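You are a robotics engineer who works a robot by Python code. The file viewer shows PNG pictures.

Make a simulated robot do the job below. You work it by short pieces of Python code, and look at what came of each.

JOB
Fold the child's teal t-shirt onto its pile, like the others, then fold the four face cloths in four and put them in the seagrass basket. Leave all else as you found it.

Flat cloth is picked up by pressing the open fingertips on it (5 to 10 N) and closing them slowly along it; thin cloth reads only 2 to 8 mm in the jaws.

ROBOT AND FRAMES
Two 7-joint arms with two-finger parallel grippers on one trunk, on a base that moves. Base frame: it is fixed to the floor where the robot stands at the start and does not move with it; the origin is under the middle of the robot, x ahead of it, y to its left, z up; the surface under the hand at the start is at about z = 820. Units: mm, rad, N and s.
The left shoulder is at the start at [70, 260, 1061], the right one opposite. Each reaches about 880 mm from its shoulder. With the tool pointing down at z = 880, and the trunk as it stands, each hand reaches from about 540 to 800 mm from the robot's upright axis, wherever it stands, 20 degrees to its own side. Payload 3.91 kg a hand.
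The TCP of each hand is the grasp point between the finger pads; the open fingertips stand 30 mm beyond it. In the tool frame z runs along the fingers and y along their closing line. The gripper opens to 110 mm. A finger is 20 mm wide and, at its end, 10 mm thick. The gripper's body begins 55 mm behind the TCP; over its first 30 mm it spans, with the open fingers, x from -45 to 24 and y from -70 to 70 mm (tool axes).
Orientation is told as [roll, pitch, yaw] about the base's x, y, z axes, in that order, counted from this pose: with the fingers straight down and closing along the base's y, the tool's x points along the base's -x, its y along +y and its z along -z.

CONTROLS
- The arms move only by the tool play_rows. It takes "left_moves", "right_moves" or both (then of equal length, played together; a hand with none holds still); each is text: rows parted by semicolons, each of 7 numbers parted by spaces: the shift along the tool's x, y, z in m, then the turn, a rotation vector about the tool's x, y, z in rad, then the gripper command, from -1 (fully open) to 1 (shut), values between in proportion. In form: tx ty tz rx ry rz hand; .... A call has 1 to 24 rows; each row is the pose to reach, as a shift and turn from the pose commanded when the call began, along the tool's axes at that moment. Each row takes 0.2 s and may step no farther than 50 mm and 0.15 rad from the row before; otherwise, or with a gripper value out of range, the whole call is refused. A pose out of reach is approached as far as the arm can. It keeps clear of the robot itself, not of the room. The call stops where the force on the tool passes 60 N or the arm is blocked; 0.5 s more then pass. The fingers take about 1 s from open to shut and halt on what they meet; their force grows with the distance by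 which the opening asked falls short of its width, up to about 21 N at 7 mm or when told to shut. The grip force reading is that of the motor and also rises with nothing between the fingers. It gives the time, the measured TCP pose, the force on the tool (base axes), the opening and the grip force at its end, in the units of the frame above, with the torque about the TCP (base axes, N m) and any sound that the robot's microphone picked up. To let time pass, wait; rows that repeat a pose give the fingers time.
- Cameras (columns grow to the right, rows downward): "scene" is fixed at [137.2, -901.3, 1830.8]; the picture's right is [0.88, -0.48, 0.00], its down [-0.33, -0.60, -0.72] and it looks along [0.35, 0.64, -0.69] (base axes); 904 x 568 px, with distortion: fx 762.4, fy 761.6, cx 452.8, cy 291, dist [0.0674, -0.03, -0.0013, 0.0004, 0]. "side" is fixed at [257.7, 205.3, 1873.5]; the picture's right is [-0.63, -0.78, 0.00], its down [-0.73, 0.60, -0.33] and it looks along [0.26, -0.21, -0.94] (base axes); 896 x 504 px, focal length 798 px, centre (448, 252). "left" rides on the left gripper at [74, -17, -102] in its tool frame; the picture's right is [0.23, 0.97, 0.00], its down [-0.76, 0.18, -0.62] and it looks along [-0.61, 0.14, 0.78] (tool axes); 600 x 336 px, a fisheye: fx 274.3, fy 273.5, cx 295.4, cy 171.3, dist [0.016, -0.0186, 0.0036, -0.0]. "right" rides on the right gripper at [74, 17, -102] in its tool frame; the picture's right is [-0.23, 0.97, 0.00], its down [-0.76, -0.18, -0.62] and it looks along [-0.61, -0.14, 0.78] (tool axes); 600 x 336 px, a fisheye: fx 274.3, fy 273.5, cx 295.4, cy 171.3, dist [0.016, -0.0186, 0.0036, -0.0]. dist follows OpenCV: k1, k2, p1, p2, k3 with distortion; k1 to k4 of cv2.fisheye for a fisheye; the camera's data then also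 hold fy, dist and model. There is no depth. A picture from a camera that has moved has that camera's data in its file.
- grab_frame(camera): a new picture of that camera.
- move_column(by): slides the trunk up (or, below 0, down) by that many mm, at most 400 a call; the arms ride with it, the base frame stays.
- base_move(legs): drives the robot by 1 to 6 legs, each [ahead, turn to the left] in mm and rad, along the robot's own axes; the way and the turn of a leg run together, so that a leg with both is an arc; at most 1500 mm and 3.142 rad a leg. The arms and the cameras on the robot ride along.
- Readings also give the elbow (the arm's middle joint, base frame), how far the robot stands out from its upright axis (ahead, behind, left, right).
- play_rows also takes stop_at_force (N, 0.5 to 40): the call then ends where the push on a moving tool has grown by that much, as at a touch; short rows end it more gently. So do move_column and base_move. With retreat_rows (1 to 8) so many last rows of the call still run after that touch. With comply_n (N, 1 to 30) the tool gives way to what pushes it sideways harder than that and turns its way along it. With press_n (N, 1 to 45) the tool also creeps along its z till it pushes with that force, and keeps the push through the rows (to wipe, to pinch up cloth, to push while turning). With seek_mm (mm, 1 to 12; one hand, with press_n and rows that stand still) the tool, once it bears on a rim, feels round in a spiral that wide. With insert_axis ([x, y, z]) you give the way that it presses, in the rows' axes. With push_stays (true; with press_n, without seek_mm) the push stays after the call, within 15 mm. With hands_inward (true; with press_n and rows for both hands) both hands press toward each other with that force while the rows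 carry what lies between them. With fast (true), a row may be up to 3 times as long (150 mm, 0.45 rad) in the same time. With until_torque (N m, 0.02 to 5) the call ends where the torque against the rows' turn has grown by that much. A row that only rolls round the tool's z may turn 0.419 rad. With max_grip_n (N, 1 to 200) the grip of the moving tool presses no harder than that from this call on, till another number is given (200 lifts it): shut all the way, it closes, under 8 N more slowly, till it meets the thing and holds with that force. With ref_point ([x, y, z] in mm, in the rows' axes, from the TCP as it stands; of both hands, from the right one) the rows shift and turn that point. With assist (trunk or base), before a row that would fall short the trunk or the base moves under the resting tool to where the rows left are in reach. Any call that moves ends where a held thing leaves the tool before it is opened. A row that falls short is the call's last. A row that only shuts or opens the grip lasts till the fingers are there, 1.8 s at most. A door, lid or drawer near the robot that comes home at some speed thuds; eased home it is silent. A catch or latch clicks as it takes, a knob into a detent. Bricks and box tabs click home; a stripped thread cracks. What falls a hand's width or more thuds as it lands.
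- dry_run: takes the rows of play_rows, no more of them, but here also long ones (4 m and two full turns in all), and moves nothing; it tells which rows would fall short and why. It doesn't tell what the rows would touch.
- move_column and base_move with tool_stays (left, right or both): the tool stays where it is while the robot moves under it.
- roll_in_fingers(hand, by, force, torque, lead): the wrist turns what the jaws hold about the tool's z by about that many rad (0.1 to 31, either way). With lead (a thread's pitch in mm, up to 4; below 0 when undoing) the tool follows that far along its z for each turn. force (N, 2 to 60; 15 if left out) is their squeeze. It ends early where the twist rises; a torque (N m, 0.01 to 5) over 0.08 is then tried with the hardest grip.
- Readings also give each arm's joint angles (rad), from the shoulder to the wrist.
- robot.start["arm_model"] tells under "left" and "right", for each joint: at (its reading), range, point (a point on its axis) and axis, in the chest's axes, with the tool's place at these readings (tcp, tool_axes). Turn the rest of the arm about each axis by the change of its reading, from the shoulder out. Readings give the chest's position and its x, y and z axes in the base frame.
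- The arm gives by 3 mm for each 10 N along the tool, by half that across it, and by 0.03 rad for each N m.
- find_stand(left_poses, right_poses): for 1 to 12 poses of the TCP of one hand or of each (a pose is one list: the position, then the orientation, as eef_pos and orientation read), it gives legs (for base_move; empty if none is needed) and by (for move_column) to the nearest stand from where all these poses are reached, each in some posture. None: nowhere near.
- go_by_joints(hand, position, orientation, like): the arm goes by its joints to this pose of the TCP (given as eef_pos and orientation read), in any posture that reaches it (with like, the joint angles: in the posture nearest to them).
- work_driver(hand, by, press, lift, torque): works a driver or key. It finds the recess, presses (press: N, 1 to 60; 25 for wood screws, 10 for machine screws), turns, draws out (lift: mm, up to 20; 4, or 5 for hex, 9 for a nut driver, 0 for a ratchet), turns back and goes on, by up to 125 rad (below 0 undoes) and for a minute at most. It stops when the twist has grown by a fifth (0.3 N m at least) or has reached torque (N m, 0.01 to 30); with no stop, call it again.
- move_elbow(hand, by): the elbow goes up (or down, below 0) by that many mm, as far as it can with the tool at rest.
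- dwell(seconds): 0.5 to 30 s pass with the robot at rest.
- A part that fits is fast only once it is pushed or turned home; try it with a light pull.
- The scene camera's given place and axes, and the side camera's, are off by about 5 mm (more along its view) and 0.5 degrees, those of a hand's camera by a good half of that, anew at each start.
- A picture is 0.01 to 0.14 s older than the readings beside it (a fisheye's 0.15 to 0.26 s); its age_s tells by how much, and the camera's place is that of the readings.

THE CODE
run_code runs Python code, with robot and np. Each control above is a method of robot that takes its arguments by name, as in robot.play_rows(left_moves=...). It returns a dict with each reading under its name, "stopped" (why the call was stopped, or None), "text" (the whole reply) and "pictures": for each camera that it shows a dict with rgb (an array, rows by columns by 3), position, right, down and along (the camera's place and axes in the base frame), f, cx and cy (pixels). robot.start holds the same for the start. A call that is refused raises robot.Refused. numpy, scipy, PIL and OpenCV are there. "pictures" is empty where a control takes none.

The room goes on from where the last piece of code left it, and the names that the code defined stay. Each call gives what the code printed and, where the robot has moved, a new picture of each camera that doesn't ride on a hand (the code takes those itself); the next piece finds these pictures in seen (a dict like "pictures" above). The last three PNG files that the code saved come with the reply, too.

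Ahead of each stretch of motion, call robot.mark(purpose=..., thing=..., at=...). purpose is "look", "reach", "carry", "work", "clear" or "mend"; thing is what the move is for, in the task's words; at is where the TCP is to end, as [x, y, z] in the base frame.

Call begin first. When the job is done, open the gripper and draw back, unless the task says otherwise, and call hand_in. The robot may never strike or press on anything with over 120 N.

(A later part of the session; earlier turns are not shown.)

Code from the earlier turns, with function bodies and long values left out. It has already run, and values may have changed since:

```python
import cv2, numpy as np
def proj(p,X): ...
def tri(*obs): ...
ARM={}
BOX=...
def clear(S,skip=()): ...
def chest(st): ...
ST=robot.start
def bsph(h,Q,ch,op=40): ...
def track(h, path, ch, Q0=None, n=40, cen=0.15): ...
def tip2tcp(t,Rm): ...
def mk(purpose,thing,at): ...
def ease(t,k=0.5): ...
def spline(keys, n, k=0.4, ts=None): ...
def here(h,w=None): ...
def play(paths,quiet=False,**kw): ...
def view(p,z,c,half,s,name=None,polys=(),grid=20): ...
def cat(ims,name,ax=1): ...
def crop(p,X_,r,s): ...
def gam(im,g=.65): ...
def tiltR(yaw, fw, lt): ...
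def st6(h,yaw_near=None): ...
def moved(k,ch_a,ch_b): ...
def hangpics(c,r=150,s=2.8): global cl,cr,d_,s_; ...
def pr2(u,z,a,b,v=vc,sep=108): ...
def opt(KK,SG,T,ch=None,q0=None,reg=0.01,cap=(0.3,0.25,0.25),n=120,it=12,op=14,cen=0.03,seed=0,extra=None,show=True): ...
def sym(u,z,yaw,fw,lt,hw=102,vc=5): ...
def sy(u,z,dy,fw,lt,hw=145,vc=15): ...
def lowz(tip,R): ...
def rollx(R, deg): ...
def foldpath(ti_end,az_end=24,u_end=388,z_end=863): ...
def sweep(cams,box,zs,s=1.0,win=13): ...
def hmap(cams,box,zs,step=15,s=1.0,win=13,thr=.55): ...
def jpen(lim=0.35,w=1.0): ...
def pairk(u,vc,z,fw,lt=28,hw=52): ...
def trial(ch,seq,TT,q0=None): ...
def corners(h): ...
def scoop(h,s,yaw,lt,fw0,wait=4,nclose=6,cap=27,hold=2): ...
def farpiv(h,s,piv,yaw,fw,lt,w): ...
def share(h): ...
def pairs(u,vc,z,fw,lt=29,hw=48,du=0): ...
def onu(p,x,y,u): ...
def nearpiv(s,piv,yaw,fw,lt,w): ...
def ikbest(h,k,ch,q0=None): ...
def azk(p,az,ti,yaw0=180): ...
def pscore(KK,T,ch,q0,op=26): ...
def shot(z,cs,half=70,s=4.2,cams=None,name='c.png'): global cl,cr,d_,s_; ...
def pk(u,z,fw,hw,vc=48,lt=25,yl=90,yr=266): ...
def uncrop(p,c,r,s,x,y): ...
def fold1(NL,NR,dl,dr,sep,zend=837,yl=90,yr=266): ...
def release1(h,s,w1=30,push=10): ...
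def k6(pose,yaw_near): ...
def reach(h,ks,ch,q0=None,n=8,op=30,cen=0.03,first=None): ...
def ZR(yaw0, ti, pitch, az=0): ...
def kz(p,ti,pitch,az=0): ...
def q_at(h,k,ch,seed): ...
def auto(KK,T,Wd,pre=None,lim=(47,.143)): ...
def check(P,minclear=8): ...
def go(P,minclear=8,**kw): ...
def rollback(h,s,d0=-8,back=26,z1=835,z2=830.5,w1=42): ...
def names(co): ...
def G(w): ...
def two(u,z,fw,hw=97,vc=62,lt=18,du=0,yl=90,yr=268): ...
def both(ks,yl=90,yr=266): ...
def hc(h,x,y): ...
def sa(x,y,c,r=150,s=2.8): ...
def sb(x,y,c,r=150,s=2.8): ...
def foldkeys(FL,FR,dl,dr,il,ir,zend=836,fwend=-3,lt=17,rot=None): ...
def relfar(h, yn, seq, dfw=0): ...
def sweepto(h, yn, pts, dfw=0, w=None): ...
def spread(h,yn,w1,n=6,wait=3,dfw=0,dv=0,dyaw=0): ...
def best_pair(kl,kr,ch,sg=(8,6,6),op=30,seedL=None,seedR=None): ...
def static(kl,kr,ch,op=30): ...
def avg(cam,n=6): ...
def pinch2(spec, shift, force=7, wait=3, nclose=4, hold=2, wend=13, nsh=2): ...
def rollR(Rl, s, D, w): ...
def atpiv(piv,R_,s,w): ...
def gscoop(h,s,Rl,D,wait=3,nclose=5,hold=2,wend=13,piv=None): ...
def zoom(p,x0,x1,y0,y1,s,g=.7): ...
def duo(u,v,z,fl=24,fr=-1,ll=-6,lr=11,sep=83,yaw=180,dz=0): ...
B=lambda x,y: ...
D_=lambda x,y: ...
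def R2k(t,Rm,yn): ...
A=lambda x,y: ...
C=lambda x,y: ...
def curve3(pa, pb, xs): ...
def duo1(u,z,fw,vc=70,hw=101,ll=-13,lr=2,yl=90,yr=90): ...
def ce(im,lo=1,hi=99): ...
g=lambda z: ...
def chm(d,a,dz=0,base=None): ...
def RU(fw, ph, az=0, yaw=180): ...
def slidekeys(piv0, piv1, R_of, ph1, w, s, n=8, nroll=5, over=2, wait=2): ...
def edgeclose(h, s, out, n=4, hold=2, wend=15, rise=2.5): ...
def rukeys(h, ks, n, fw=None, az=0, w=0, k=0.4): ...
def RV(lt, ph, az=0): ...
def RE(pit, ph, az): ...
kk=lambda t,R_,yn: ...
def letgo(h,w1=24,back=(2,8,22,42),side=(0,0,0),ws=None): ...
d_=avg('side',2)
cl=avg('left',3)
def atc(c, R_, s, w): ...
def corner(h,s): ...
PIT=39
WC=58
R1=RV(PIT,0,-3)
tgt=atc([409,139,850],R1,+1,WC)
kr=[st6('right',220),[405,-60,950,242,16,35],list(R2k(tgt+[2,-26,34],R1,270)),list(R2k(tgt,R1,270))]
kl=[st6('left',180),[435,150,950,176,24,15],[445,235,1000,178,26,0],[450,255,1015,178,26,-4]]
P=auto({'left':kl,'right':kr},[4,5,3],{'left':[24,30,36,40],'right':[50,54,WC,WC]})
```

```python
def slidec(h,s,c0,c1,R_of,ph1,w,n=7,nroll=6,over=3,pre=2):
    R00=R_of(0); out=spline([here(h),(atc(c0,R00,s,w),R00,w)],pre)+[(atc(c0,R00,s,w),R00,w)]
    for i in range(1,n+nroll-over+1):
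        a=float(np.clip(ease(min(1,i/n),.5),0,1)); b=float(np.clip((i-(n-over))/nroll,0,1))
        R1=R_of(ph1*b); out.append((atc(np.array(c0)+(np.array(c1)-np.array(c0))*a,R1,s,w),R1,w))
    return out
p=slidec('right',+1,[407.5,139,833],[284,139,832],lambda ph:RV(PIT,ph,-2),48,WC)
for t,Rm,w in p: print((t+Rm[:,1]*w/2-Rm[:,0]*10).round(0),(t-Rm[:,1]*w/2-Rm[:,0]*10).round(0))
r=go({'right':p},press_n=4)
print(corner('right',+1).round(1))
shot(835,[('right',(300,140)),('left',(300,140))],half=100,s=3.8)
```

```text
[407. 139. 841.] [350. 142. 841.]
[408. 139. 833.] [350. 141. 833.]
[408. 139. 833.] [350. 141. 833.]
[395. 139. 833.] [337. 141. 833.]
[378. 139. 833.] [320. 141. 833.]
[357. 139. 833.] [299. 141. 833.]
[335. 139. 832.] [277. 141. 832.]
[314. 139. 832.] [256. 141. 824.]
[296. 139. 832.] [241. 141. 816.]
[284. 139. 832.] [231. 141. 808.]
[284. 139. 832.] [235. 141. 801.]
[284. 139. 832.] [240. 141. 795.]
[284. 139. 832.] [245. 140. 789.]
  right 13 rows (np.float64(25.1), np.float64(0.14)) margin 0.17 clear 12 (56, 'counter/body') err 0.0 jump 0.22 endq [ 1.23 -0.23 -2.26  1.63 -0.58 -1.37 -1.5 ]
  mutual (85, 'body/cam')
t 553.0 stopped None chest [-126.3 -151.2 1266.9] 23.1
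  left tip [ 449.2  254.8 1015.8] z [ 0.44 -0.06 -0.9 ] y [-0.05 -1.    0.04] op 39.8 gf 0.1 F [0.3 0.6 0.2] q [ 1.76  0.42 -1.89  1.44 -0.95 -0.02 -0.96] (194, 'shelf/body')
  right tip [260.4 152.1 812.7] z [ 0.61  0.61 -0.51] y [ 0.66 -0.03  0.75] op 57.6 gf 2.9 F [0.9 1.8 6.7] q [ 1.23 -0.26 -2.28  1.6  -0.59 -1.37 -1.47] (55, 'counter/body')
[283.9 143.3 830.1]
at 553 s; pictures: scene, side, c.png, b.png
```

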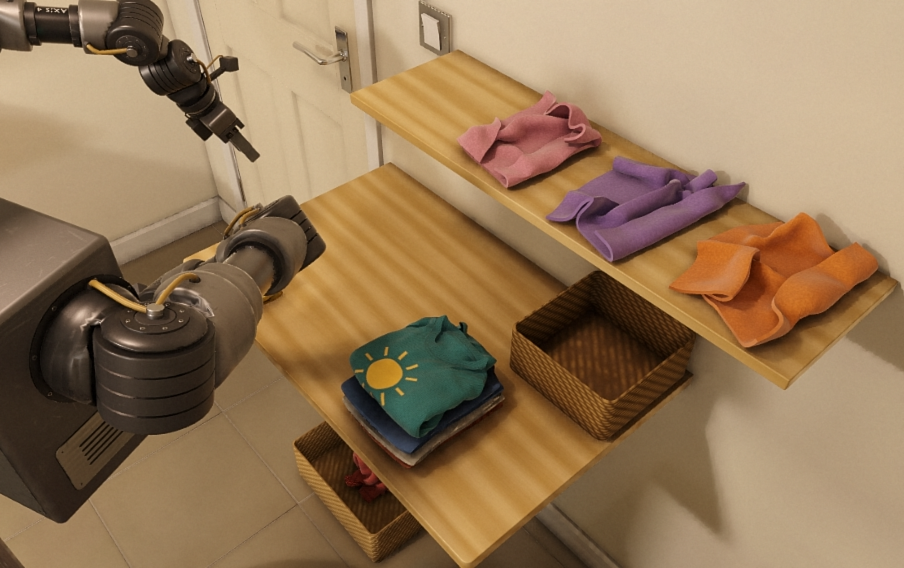

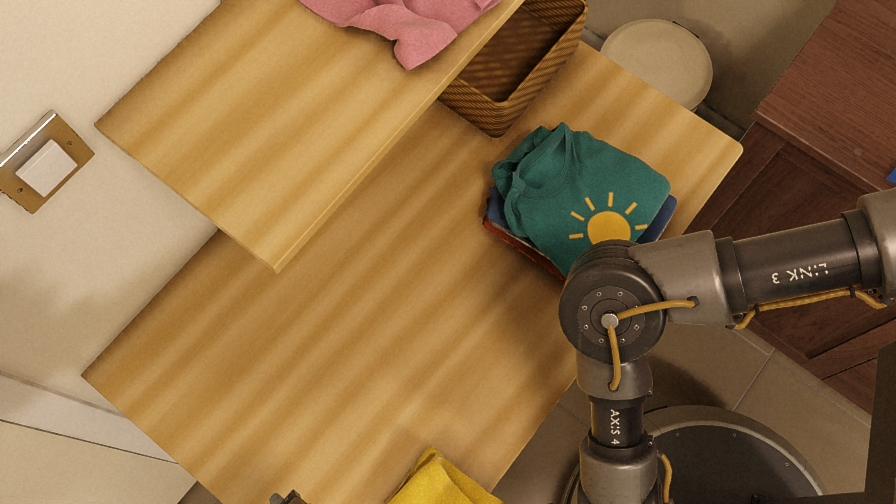

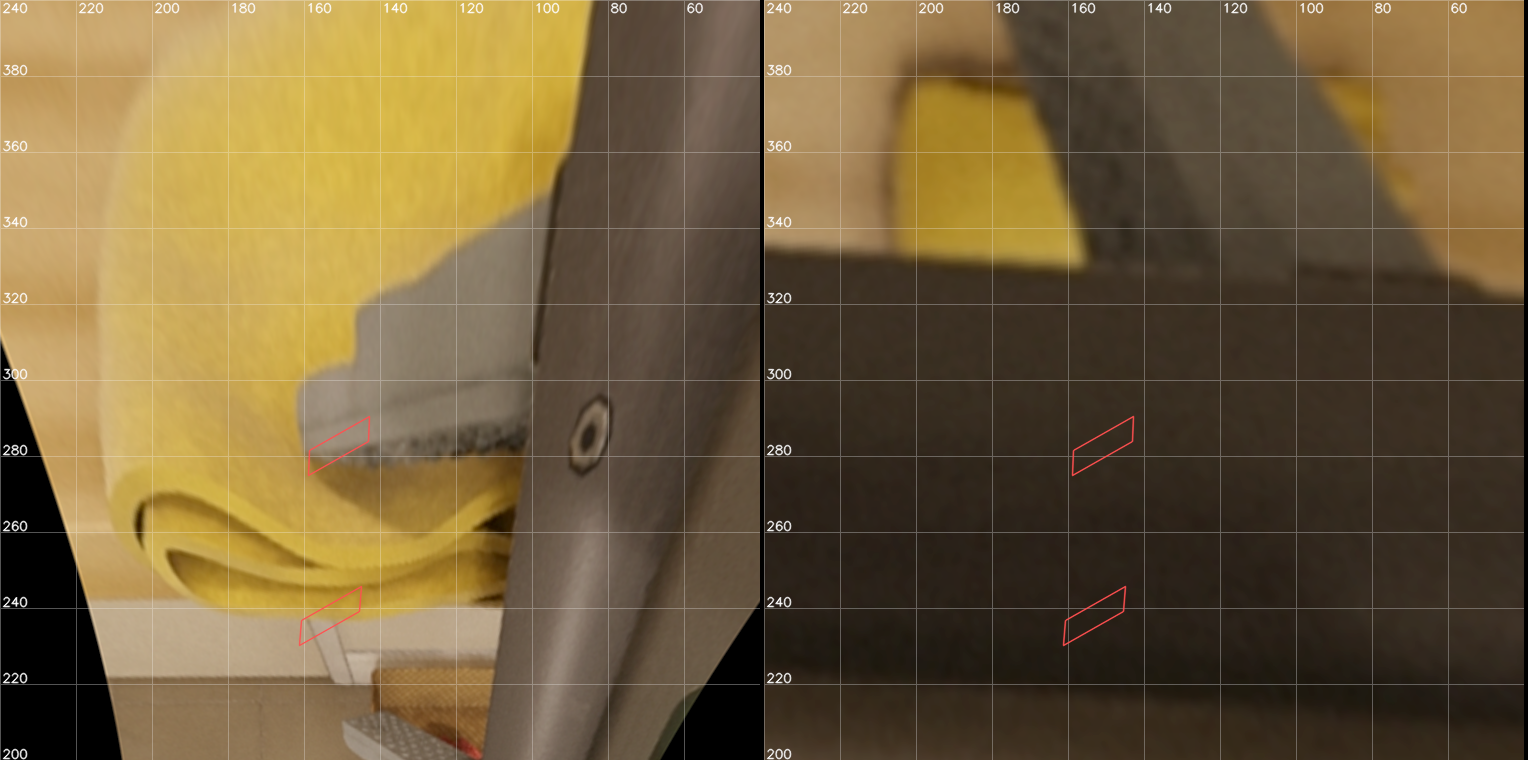

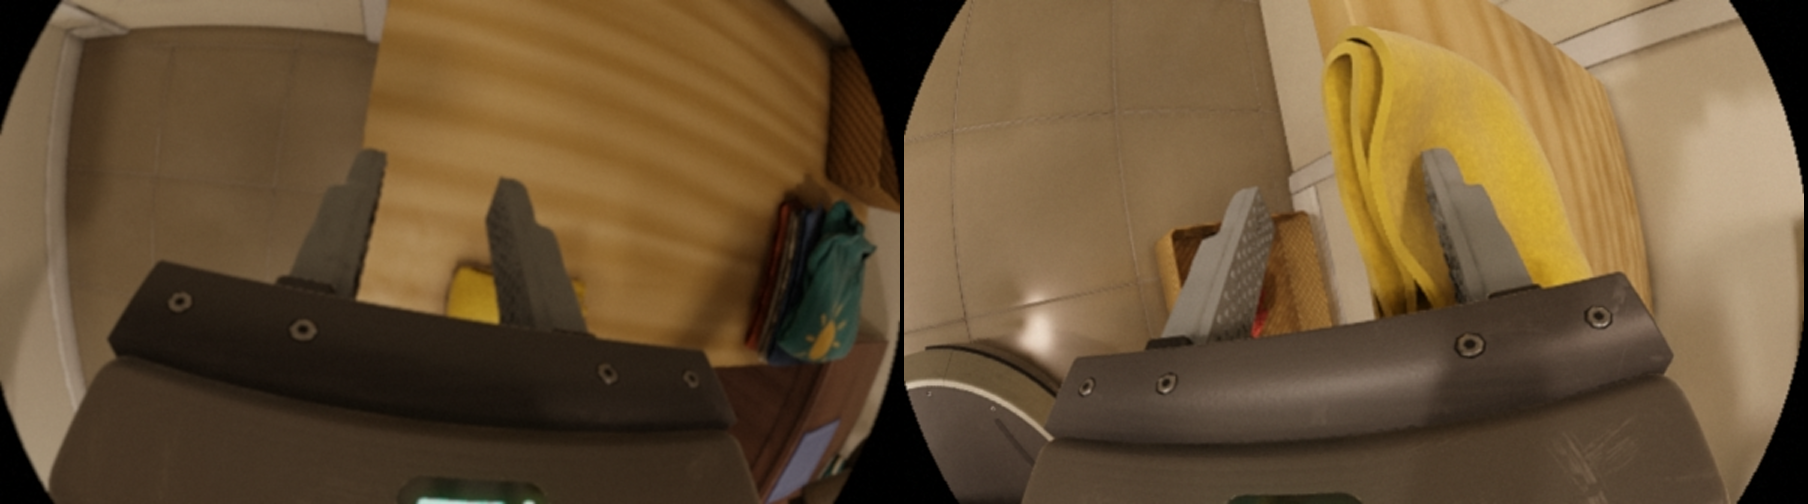

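```python
r=play({'right':edgeclose('right',+1,(-1.4,0,0),n=5,hold=2,wend=19,rise=5)})
cr=avg('right',3); cl=avg('left',2)
cat([zoom(cr,150,500,0,260,3),zoom(cl,200,450,100,300,3)],'b.png')
```

```text
t 555.2 stopped None chest [-125.9 -151.3 1266.9] 23.1
  left tip [ 449.6  254.8 1015.8] z [ 0.44 -0.06 -0.9 ] y [-0.05 -1.    0.04] op 39.8 gf 0.0 F [0.4 0.3 0.2] q [ 1.76  0.42 -1.89  1.44 -0.95 -0.02 -0.96] (194, 'shelf/body')
  right tip [271.6 151.  833.3] z [ 0.6   0.61 -0.52] y [ 0.67 -0.03  0.74] op 10.0 gf 21.1 F [ 0.4 -0.2  2.5] q [ 1.26 -0.21 -2.2   1.66 -0.64 -1.36 -1.48] (59, 'counter/body')
at 555 s; pictures: scene, side, b.png
```

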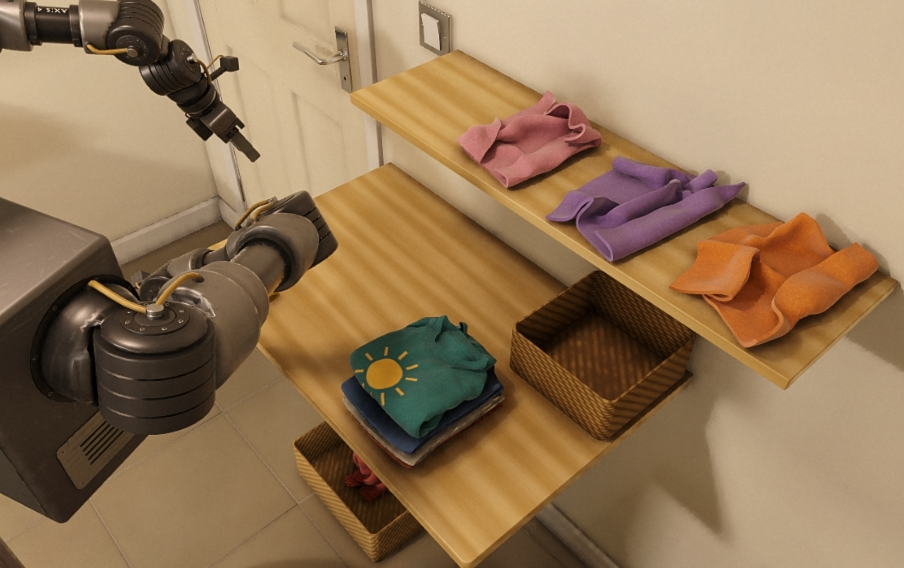

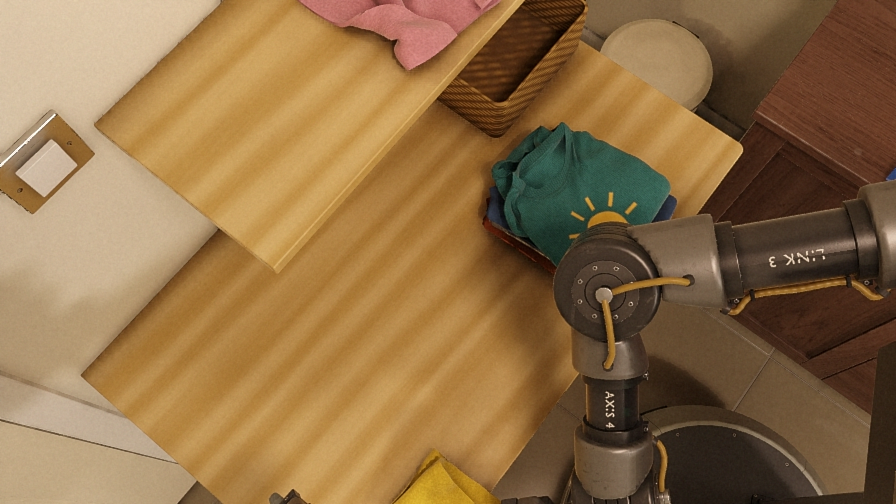

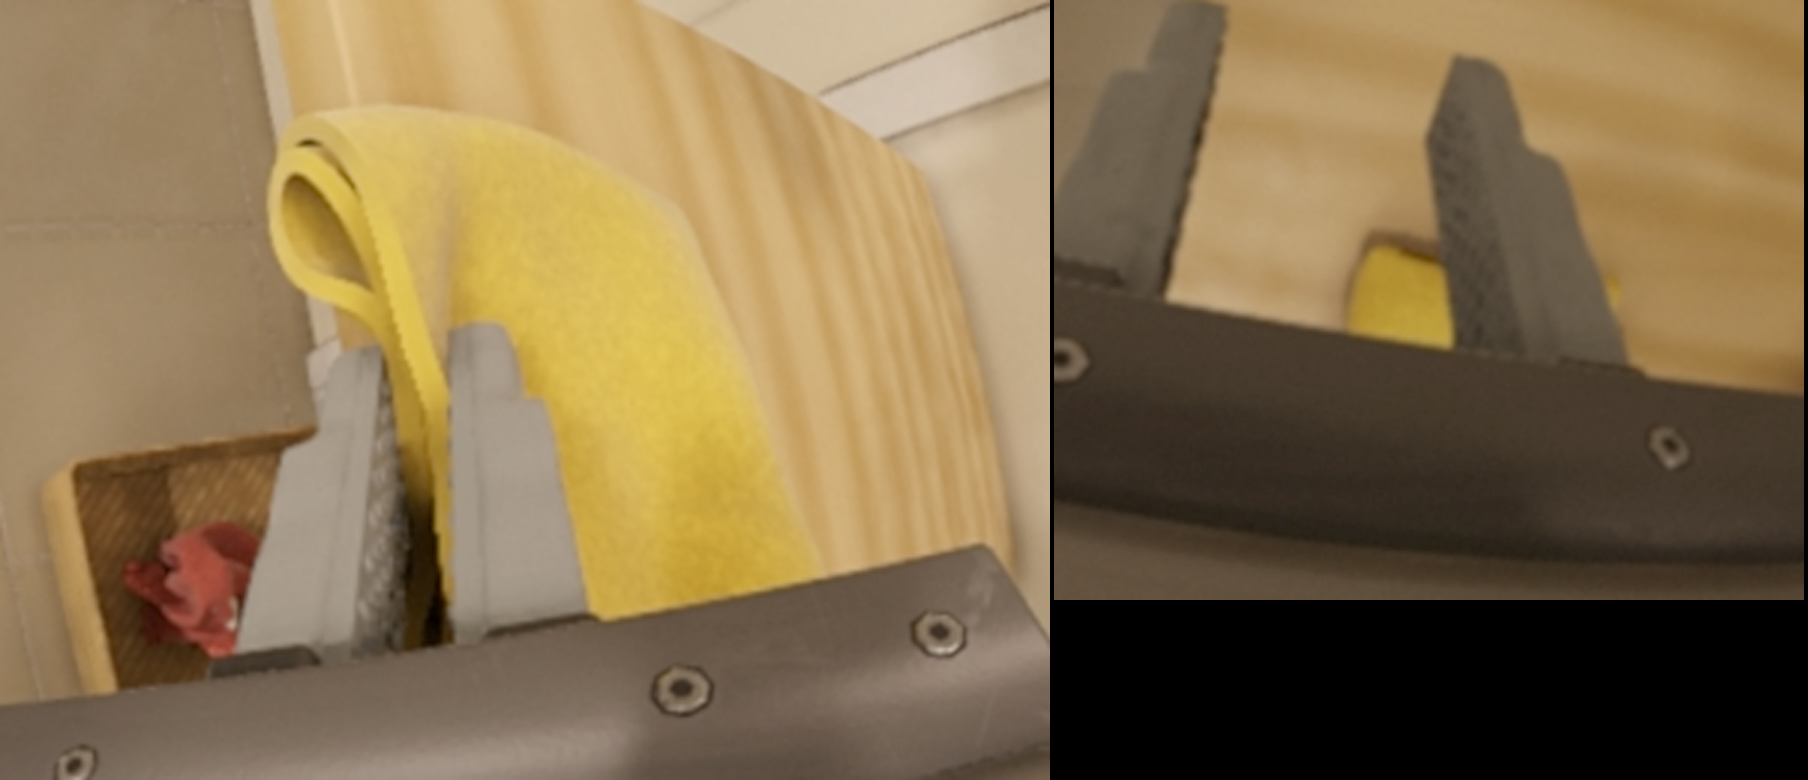

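```python
def rvpath(h,ks,n,w=0,k=.4):
    # ks: (u,v,z,pitch,roll,az) in RU terms (az 0: closing line along v)
    return spline([here(h,w)]+[(np.array(q[:3],float),RU(q[3],q[4],q[5]),w) for q in ks],n,k)
print((RU(PIT,-48,88)-RV(PIT,48,-2)).round(3).max())
pr=rvpath('right',[(285,151,872,PIT,-42,86),(325,150,930,PIT,-26,72),(385,146,968,PIT,-5,48),(430,140,985,PIT,12,27)],16)
for kl in ([400,330,1250,200,45,10],[420,300,1270,200,50,15],[380,340,1200,200,40,10]):
    pl=spline([here('left'),(np.array(kl[:3],float),tiltR(*kl[3:]),40)],16,.4)
    print(kl,moved(kl,chest(ST),chm(0,-26)).round(0),check({'left':pl,'right':pr}))
```

```text
0.0
  left 16 rows (np.float64(18.4), np.float64(0.037)) margin 0.34 clear 0 (196, 'shelf/body') err 0.0 jump 0.03 endq [ 2.15  0.68 -1.78  1.76 -1.12 -0.14 -0.52]
  right 16 rows (np.float64(22.3), np.float64(0.115)) margin 0.05 clear 9 (39, 'pile/elbow') err 0.0 jump 0.32 endq [ 0.66 -0.23 -0.41  1.61 -0.91 -1.61 -1.75]
  mutual (99, 'body/cam')
[400, 330, 1250, 200, 45, 10] [ 558.   51. 1250.  174.   44.  -16.] True
  left 16 rows (np.float64(18.9), np.float64(0.043)) margin 0.34 clear 0 (195, 'shelf/body') err 0.0 jump 0.04 endq [ 2.16  0.6  -1.77  1.79 -1.13 -0.25 -0.43]
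  right 16 rows (np.float64(22.3), np.float64(0.115)) margin 0.05 clear 9 (39, 'pile/elbow') err 0.0 jump 0.32 endq [ 0.66 -0.23 -0.41  1.61 -0.91 -1.61 -1.75]
  mutual (93, 'body/cam')
[420, 300, 1270, 200, 50, 15] [ 563.   15. 1270.  174.   50.  -16.] True
  left 16 rows (np.float64(15.8), np.float64(0.034)) margin 0.33 clear 0 (197, 'shelf/body') err 0.0 jump 0.03 endq [ 2.1   0.71 -1.82  1.81 -1.14 -0.15 -0.51]
  right 16 rows (np.float64(22.3), np.float64(0.115)) margin 0.05 clear 9 (39, 'pile/elbow') err 0.0 jump 0.32 endq [ 0.66 -0.23 -0.41  1.61 -0.91 -1.61 -1.75]
  mutual (87, 'body/cam')
[380, 340, 1200, 200, 40, 10] [ 544.   68. 1200.  174.   40.  -12.] True
at 555 s; pictures: none, as the robot has not moved
```

```python
pr=rvpath('right',[(285,151,872,PIT,-42,87),(335,146,930,PIT,-24,80),(395,130,968,PIT,-6,68),(445,110,985,PIT,6,56)],12)
kl=[410,310,1260,200,48,14]
pl=spline([here('left'),(np.array(kl[:3],float),tiltR(*kl[3:]),40)],12,.4)
print(check({'left':pl,'right':pr}))
ch1=chm(0,-26)
k0=moved(R2k(pr[-1][0],pr[-1][1],230),chest(ST),ch1); print(k0.round(0))
q1=track('right',[(tip2tcp(t,Rm),Rm) for t,Rm,w in pr],chest(ST),Q0=ST['right_joint angles'],cen=.03)[0][0,-1]
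ru=lambda u,v,z,pit,ph,az:list(R2k(np.array([u,v,z],float),RU(pit,ph,az),180))
BK=[ru(620,-215,985,42,25,12),ru(685,-330,985,45,30,2),ru(692,-400,950,45,24,0),ru(698,-432,900,42,14,0),ru(700,-445,862,40,8,0)]
print(np.round(BK))
print(reach('right',BK,ch1,q0=q1,first=k0,op=20,n=6))
```

```text
left 12 rows (np.float64(24.6), np.float64(0.054)) margin 0.32 clear 0 (196, 'shelf/body') err 0.0 jump 0.05 endq [ 2.15  0.63 -1.77  1.8  -1.14 -0.22 -0.45]
  right 12 rows (np.float64(26.0), np.float64(0.114)) margin 0.26 clear 0 (72, 'counter/body') err 0.0 jump 0.18 endq [ 1.24  0.26 -1.2   1.61 -1.18 -0.63 -1.1 ]
  mutual (110, 'body/cam')
True
[ 502. -167.  985.  208.   33.   26.]
[[ 620. -215.  985.  182.   41.   34.]
 [ 685. -330.  985.  169.   49.   32.]
 [ 692. -400.  950.  170.   48.   24.]
 [ 698. -432.  900.  175.   43.   14.]
 [ 700. -445.  862.  177.   40.    8.]]
([(0.37, 0, (6, 'shelf/w6')), (0.64, 0, (-19, 'shelf/w6')), (0.75, 0, (7, 'shelf/w6')), (0.64, 0, (17, 'basketF/body')), (0.38, 0, (3, 'basketR/body'))], array([ 1.22,  0.23, -1.29,  0.42, -0.61, -0.17, -1.64]))
at 555 s; pictures: none, as the robot has not moved
```

```python
pr=rvpath('right',[(285,151,872,PIT,-42,87),(335,152,930,PIT,-24,80),(395,156,968,PIT,-6,68),(450,162,985,PIT,6,56)],12)
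kl=[400,335,1260,200,48,16]
pl=spline([here('left'),(np.array(kl[:3],float),tiltR(*kl[3:]),40)],12,.4)
mk('carry','yellow face cloth',[680,-448,885])
r=go({'left':pl,'right':pr})
print(moved(st6('right',230),chest(ST),chm(0,-26)).round(0),moved(st6('left',200),chest(ST),chm(0,-26)).round(0))
hangpics((450,162,940),110,3.6)
```

```text
left 12 rows (np.float64(25.4), np.float64(0.055)) margin 0.32 clear 0 (197, 'shelf/body') err 0.0 jump 0.05 endq [ 2.16  0.68 -1.79  1.8  -1.14 -0.23 -0.5 ]
  right 12 rows (np.float64(26.0), np.float64(0.114)) margin 0.26 clear 0 (72, 'counter/body') err 0.0 jump 0.18 endq [ 1.26  0.13 -1.2   1.4  -1.12 -0.63 -1.2 ]
  mutual (109, 'body/cam')
t 558.1 stopped None chest [-125.7 -151.3 1267.1] 23.1
  left tip [ 400.7  335.6 1259.9] z [ 0.73  0.19 -0.66] y [ 0.31 -0.95  0.07] op 39.8 gf 0.1 F [-0.2  0.1 -0.1] q [ 2.14  0.68 -1.75  1.79 -1.17 -0.23 -0.51] (312, 'shelf/body')
  right tip [450.8 162.9 983.4] z [ 0.28  0.57 -0.77] y [ 0.83 -0.55 -0.1 ] op 9.4 gf 19.1 F [ 0.3 -0.1 -0.9] q [ 1.28  0.13 -1.23  1.4  -1.1  -0.61 -1.2 ] (79, 'shelf/w5')
[ 530. -122.  983.  208.   33.   26.] [ 561.   56. 1260.  174.   48.  -13.]
at 559 s; pictures: scene, side, a.png, b.png
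```

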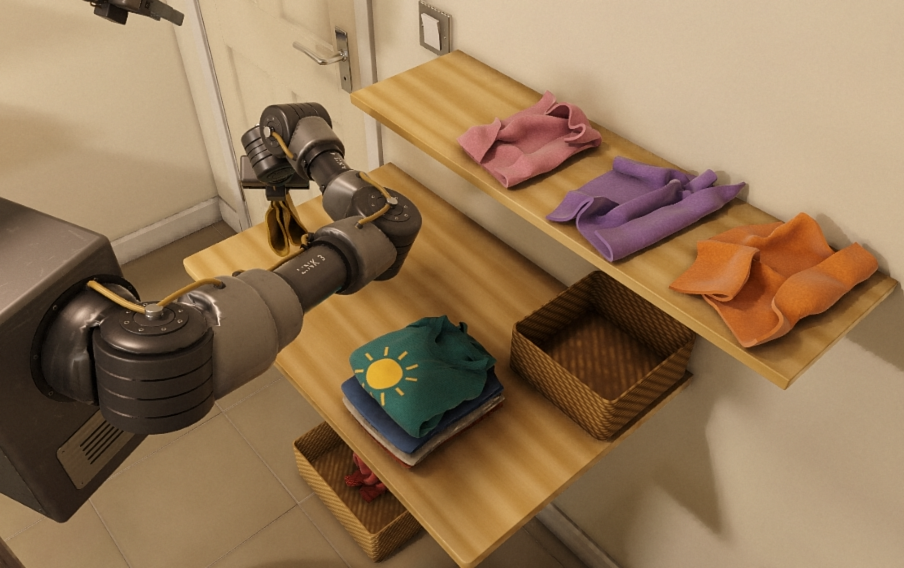

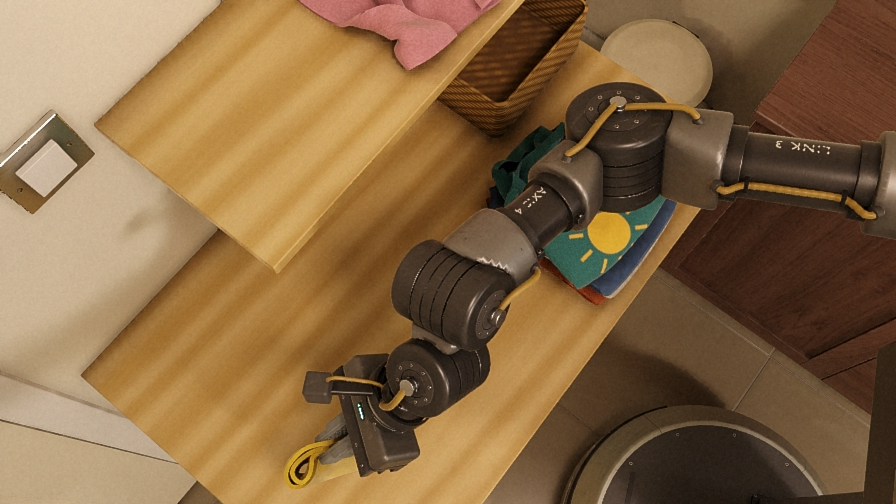

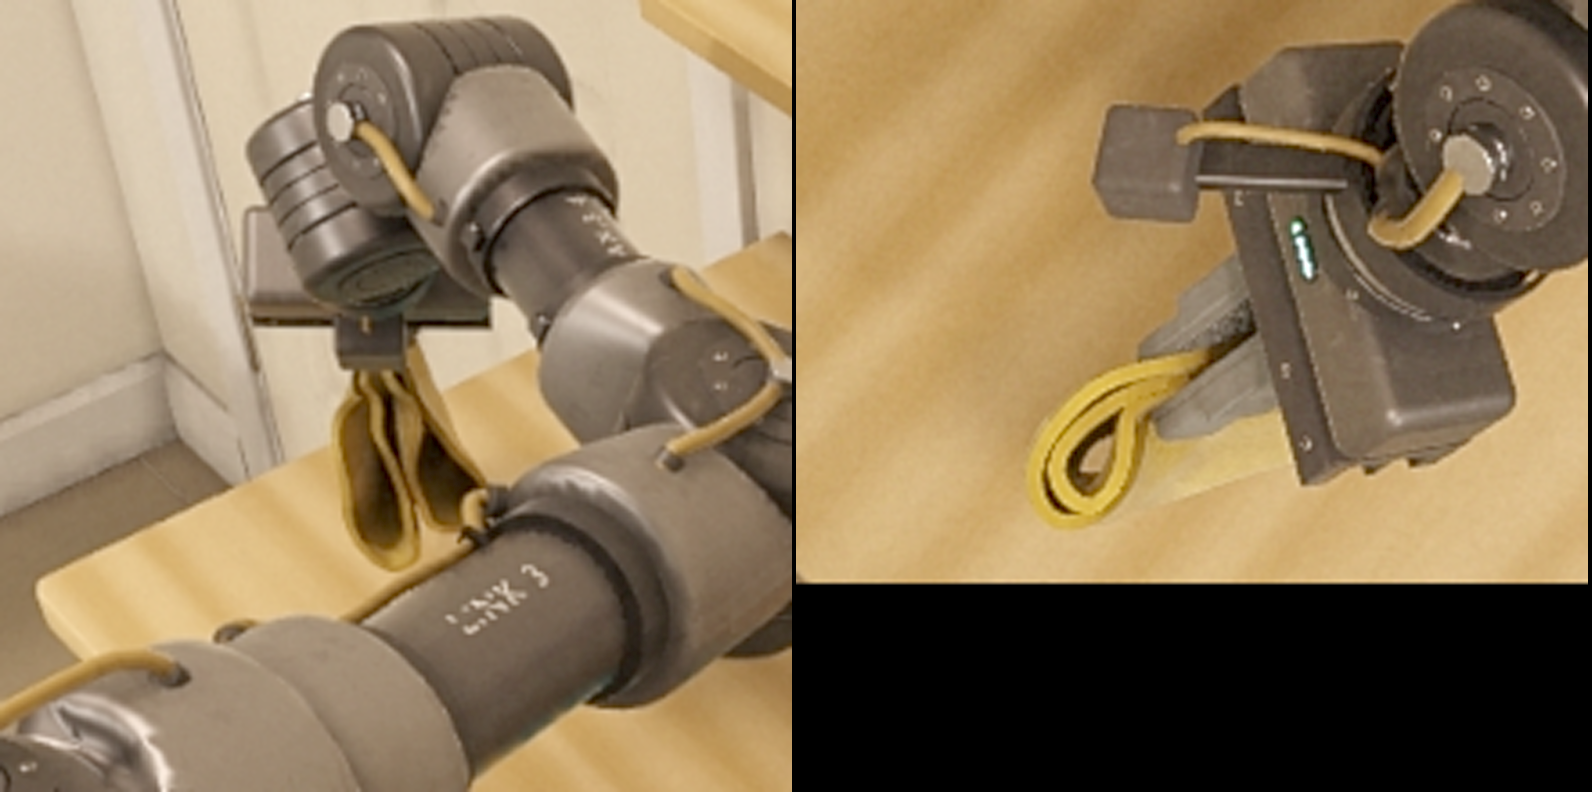

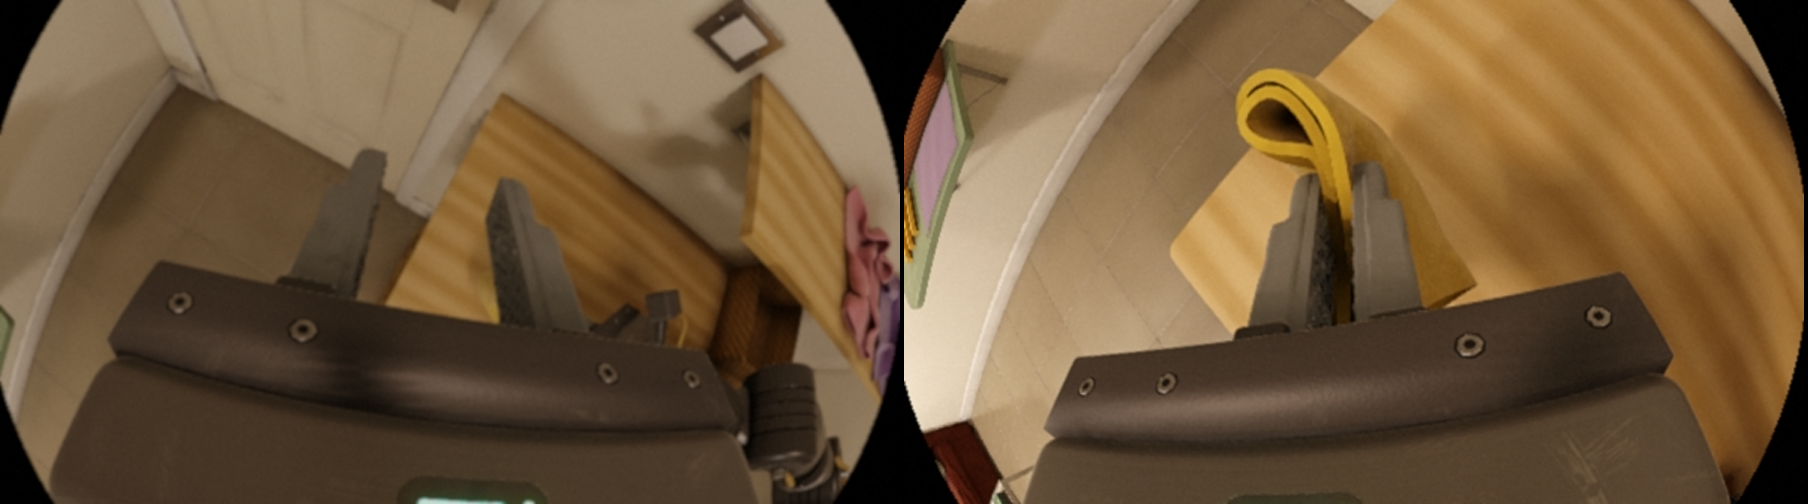

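```python
def sweep(d,a,dz=0,n=7):
    for f in np.linspace(0,1,n):
        c=chm(d*f,a*f,dz*f); print(round(f,2),[clear(bsph(h,np.array(ST[h+'_joint angles'])[None],c,40)[0]) for h in ARM])
sweep(0,-26)
for hd in (-22,-26):
  ch1=chm(0,hd); k0=moved(st6('right',230),chest(ST),ch1)
  KK={'right':[k0,ru(625,-205,970,44,25,12),ru(680,-325,968,50,30,2),ru(690,-400,945,48,22,0),ru(698,-428,900,43,12,0),ru(700,-440,864,40,6,0)]}
  SG={'right':[[0]*6,[8,8,6,6,6,6],[4,4,6,4,6,6],[3,3,6,3,5,5],[3,3,3,2,3,4],[2,2,0,2,2,3]]}
  K,Qe=opt(KK,SG,[4,4,3,3,3],ch=ch1,op=12)
  print(reach('right',[list(k) for k in K['right'][1:]],ch1,first=k0,op=20,n=5))
```

```text
0.0 [(312, 'shelf/body'), (79, 'shelf/w5')]
0.17 [(270, 'shelf/body'), (52, 'shelf/cam')]
0.33 [(232, 'shelf/body'), (36, 'shelf/cam')]
0.5 [(196, 'shelf/finger'), (24, 'shelf/cam')]
0.67 [(160, 'shelf/finger'), (17, 'shelf/cam')]
0.83 [(137, 'shelf/finger'), (12, 'shelf/cam')]
1.0 [(127, 'shelf/finger'), (12, 'shelf/cam')]
score -0.093 [[1.02 0.19]]
right [[526, -76, 983, 212, 31, 28], [611, -214, 954, 181, 56, 44], [677, -326, 973, 166, 60, 24], [688, -404, 938, 173, 51, 24], [701, -427, 900, 178, 44, 8], [706, -438, 864, 180, 37, 1]] endq [ 1.22  0.31 -1.27  0.55 -0.68 -0.35 -1.64]
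([(0.57, 0, (19, 'pile/body')), (0.88, 0, (35, 'shelf/w6')), (0.91, 0, (26, 'basketF/body')), (0.84, 0, (21, 'basketF/body')), (0.51, 0, (19, 'shelf/w5'))], array([ 1.22,  0.31, -1.27,  0.55, -0.68, -0.35, -1.64]))
score -0.128 [[0.3  0.16]]
right [[530, -122, 983, 208, 33, 26], [620, -215, 959, 174, 54, 37], [682, -324, 972, 164, 60, 26], [693, -401, 946, 170, 53, 22], [701, -427, 900, 176, 44, 12], [705, -438, 864, 180, 38, 0]] endq [ 1.27  0.09 -1.28  0.18 -0.62 -0.21 -1.79]
([(0.53, 0, (29, 'pile/body')), (0.74, 0, (33, 'shelf/w6')), (0.82, 0, (26, 'shelf/w6')), (0.7, 0, (17, 'basketF/body')), (0.14, 1, (16, 'basketF/body'))], array([ 1.26,  0.08, -1.25,  0.17, -0.62, -0.22, -1.82]))
at 559 s; pictures: none, as the robot has not moved
```

```python
def arcch(d,a,f=1,dz=0,base=None):
    c=(chest(ST) if base is None else base).copy(); a_=np.radians(a)*f; h0=c[3]
    if abs(a_)<1e-6: c[0]+=d*f*np.cos(h0); c[1]+=d*f*np.sin(h0)
    else:
        Rr=d*f/a_; c[0]+=Rr*(np.sin(h0+a_)-np.sin(h0)); c[1]+=Rr*(np.cos(h0)-np.cos(h0+a_))
    c[3]+=a_; c[2]+=dz*f; return c
def stays(h,d,a,dz=0,n=10):
    q=np.array(ST[h+'_joint angles']); t,Rm,w=here(h); out=[]
    for f in np.linspace(0,1,n+1)[1:]:
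        c=arcch(d,a,f,dz); Qs,M,Cl,E=track(h,[(tip2tcp(t,Rm),Rm)],c,Q0=q,cen=.03); q=Qs[0,-1]; out.append((round(float(M.min()),2),round(float(E.max())),clear(bsph(h,q[None],c,20)[0])[0]))
    print(out,q.round(2)); return q,c
for d,a in ((50,-24),(50,-20),(30,-22)):
    q,c=stays('right',d,a); print(c.round(2),moved(st6('left',200),chest(ST),c).round(0))
    k0=st6('right',230)
    KK={'right':[k0,ru(560,-60,960,42,14,30),ru(625,-205,960,46,25,10),ru(680,-325,968,50,30,2),ru(690,-400,945,48,22,0),ru(698,-428,900,43,12,0),ru(700,-440,864,40,6,0)]}
    SG={'right':[[0]*6,[15,15,8,8,8,8],[8,8,6,6,6,6],[4,4,6,4,6,6],[3,3,6,3,5,5],[3,3,3,2,3,4],[2,2,0,2,2,3]]}
    K,Qe=opt(KK,SG,[6,4,4,3,3,3],ch=c,q0={'right':q},op=12)
    print(reach('right',[list(k) for k in K['right'][1:]],c,q0=q,first=k0,op=20,n=5))
```

```text
[(0.38, 0, 79), (0.4, 0, 80), (0.38, 0, 81), (0.33, 0, 82), (0.28, 0, 84), (0.22, 0, 85), (0.17, 0, 85), (0.12, 0, 85), (0.07, 0, 85), (0.01, 0, 85)] [ 1.32 -0.39 -1.37  1.03 -0.96 -0.45 -1.42]
[ -77.02 -141.71 1267.1    -0.02] [ 602.   89. 1260.  176.   48.  -11.]
score -0.082 [[0.33 0.2 ]]
right [[451, 163, 983, 234, 20, 36], [532, -77, 960, 205, 28, 45], [621, -218, 961, 179, 46, 37], [677, -325, 969, 167, 58, 29], [689, -400, 939, 168, 52, 20], [703, -426, 903, 176, 45, 8], [708, -438, 864, 179, 38, -1]] endq [ 1.15  0.45 -1.25  0.93 -0.72 -0.53 -1.5 ]
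([(0.2, 0, (41, 'shelf/cam')), (0.59, 0, (33, 'shelf/w6')), (0.81, 0, (31, 'shelf/w6')), (0.92, 0, (25, 'basketF/body')), (0.82, 0, (21, 'basketF/body')), (0.75, 0, (20, 'basketF/body'))], array([ 1.15,  0.45, -1.25,  0.93, -0.72, -0.53, -1.5 ]))
[(0.38, 0, 79), (0.39, 0, 80), (0.4, 0, 80), (0.36, 0, 81), (0.32, 0, 82), (0.28, 0, 83), (0.24, 0, 84), (0.2, 0, 85), (0.15, 0, 85), (0.11, 0, 85)] [ 1.31 -0.29 -1.35  1.14 -1.   -0.5  -1.35]
[ -77.28 -139.99 1267.1     0.05] [ 584.  137. 1260.  180.   48.   -6.]
score -0.085 [[0.45 0.19]]
right [[451, 163, 983, 234, 20, 36], [558, -62, 954, 211, 33, 38], [625, -208, 955, 174, 48, 35], [681, -323, 963, 171, 58, 35], [691, -400, 936, 169, 52, 22], [703, -426, 901, 179, 44, 10], [707, -438, 864, 180, 38, 0]] endq [ 1.13  0.58 -1.27  1.06 -0.73 -0.53 -1.42]
([(0.26, 0, (32, 'shelf/cam')), (0.63, 0, (35, 'pile/body')), (0.87, 0, (32, 'basketF/body')), (0.94, 0, (22, 'basketF/body')), (0.83, 0, (22, 'basketF/body')), (0.74, 0, (19, 'shelf/w5'))], array([ 1.13,  0.58, -1.27,  1.06, -0.73, -0.53, -1.42]))
[(0.39, 0, 79), (0.4, 0, 81), (0.39, 0, 82), (0.34, 0, 83), (0.29, 0, 85), (0.24, 0, 85), (0.19, 0, 85), (0.14, 0, 85), (0.09, 0, 85), (0.04, 0, 85)] [ 1.33 -0.37 -1.36  0.97 -0.95 -0.42 -1.45]
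[ -96.57 -145.02 1267.1     0.02] [ 574.  109. 1260.  178.   48.   -8.]
score -0.087 [[0.36 0.19]]
right [[451, 163, 983, 234, 20, 36], [561, -70, 953, 210, 37, 41], [628, -207, 958, 179, 48, 34], [680, -324, 964, 169, 57, 35], [690, -400, 943, 168, 52, 20], [700, -428, 902, 178, 44, 10], [706, -438, 864, 180, 38, 1]] endq [ 1.18  0.45 -1.3   0.86 -0.71 -0.45 -1.49]
([(0.21, 0, (37, 'shelf/cam')), (0.71, 0, (36, 'shelf/w6')), (0.86, 0, (29, 'shelf/w6')), (0.94, 0, (27, 'shelf/w6')), (0.83, 0, (20, 'basketF/body')), (0.76, 0, (19, 'shelf/w5'))], array([ 1.18,  0.45, -1.3 ,  0.86, -0.71, -0.45, -1.49]))
at 559 s; pictures: none, as the robot has not moved
```

```python
k0=st6('right',230)
KK={'right':[k0,ru(560,-60,960,42,14,30),ru(625,-205,960,46,25,10),ru(680,-325,968,50,30,2),ru(690,-400,945,48,22,0),ru(698,-428,900,43,12,0),ru(700,-440,864,40,6,0)]}
SG={'right':[[0]*6,[15,15,8,8,8,8],[8,8,6,6,6,6],[4,4,6,4,6,6],[3,3,6,3,5,5],[3,3,3,2,3,4],[2,2,0,2,2,3]]}
K,Qe=opt(KK,SG,[6,4,4,3,3,3],op=12,it=16)
print(reach('right',[list(k) for k in K['right'][1:]],chest(ST),op=20,n=5))
s_=avg('scene',4); d_=avg('side',4)
cat([gam(view(s_,921,(680,-430),150,2.8),.7),gam(view(d_,921,(680,-430),150,2.8),.7)],'a.png')
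```

```text
score -0.084 [[0.77 0.19]]
right [[451, 163, 983, 234, 20, 36], [545, -62, 957, 205, 33, 40], [621, -207, 955, 178, 46, 39], [682, -325, 966, 169, 57, 37], [691, -400, 941, 169, 52, 20], [703, -426, 902, 178, 45, 9], [707, -438, 864, 180, 38, 1]] endq [ 0.9   1.02 -1.05  1.25 -0.71 -0.53 -1.34]
([(0.39, 0, (35, 'shelf/w5')), (0.63, 0, (35, 'pile/body')), (0.75, 0, (27, 'shelf/w6')), (0.86, 0, (27, 'shelf/w6')), (0.88, 0, (21, 'shelf/w5')), (0.76, 0, (19, 'shelf/w5'))], array([ 0.9 ,  1.02, -1.05,  1.25, -0.71, -0.53, -1.34]))
at 559 s; pictures: a.png
```

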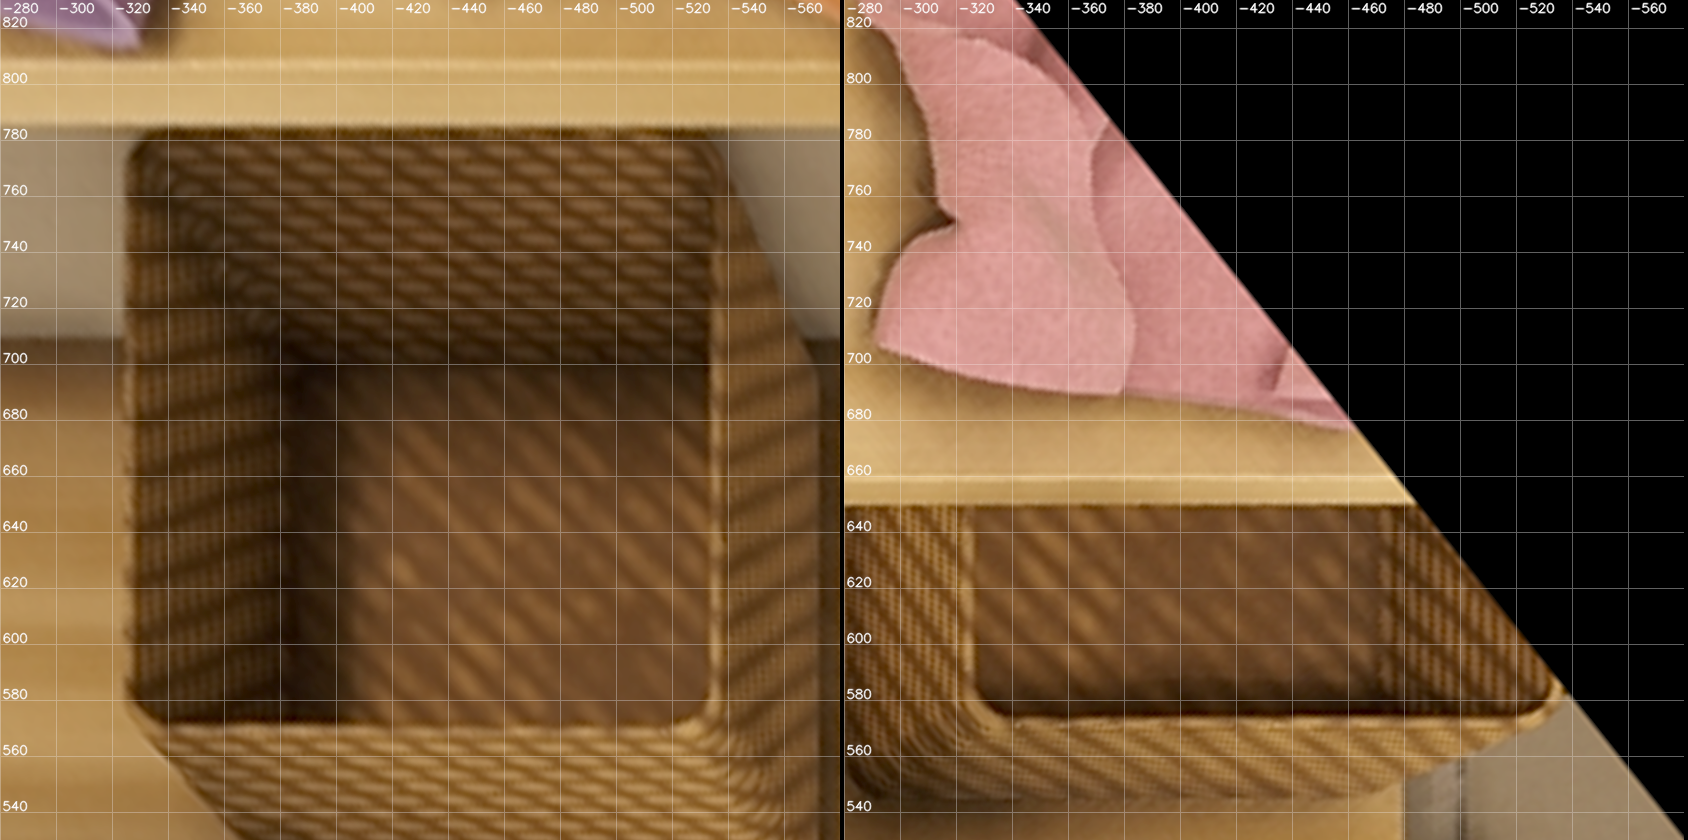

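```python
BOX.update(basketF=((570,-538,821),(576,-322,922)),basketL=((570,-328,821),(787,-322,922)),basketR=((570,-538,821),(787,-532,922)),basketB=((781,-538,821),(787,-322,922)))
KK={'right':[k0,[575,-60,958,203,38,40],[648,-200,957,178,50,39],[680,-325,966,169,56,37],[688,-402,945,169,52,22],[697,-432,902,177,45,10],[700,-444,862,180,39,2]]}
SG={'right':[[0]*6,[5,10,5,6,6,6],[3,5,4,5,4,5],[3,3,4,3,3,4],[2,2,4,3,3,4],[2,2,2,2,2,3],[2,2,0,2,1,3]]}
K,Qe=opt(KK,SG,[6,4,4,3,3,3],op=12,it=14,cap=(.3,.22,.25))
KB=[list(k) for k in K['right']]
P=auto({'right':KB[:5]},[6,4,4,4],[0]*5)
r=go(P)
s_=avg('scene',2); cr=avg('right',3)
cat([gam(crop(s_,(680,-420,900),120,3.4)),zoom(cr,100,500,0,300,2.6)],'b.png')
```

```text
score -0.019 [[0.81 0.21]]
right [[451, 163, 983, 234, 20, 36], [564, -61, 956, 199, 40, 42], [646, -199, 955, 179, 52, 41], [681, -321, 967, 170, 58, 40], [690, -402, 942, 169, 52, 22], [702, -430, 904, 178, 46, 10], [706, -442, 862, 180, 38, -1]] endq [ 0.91  1.02 -1.08  1.25 -0.71 -0.56 -1.33]
  right 18 rows (np.float64(43.4), np.float64(0.114)) margin 0.4 clear 15 (28, 'shelf/w6') err 0.0 jump 0.12 endq [ 0.75  1.2  -0.97  1.59 -0.4  -0.47 -1.09]
  mutual (240, 'body/w6')
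t 563.3 stopped None chest [-125.6 -151.5 1267.1] 23.1
  left tip [ 400.9  335.4 1259.4] z [ 0.73  0.19 -0.66] y [ 0.31 -0.95  0.07] op 39.8 gf 0.1 F [-0.1  0.1  0. ] q [ 2.14  0.68 -1.75  1.79 -1.17 -0.23 -0.51] (310, 'shelf/body')
  right tip [ 688.1 -403.1  942.5] z [ 0.77  0.23 -0.6 ] y [-0.01 -0.93 -0.37] op 9.5 gf 19.5 F [ 0.1 -0.4 -0.4] q [ 0.72  1.2  -0.92  1.6  -0.42 -0.48 -1.09] (27, 'shelf/w6')
at 565 s; pictures: scene, side, b.png
```

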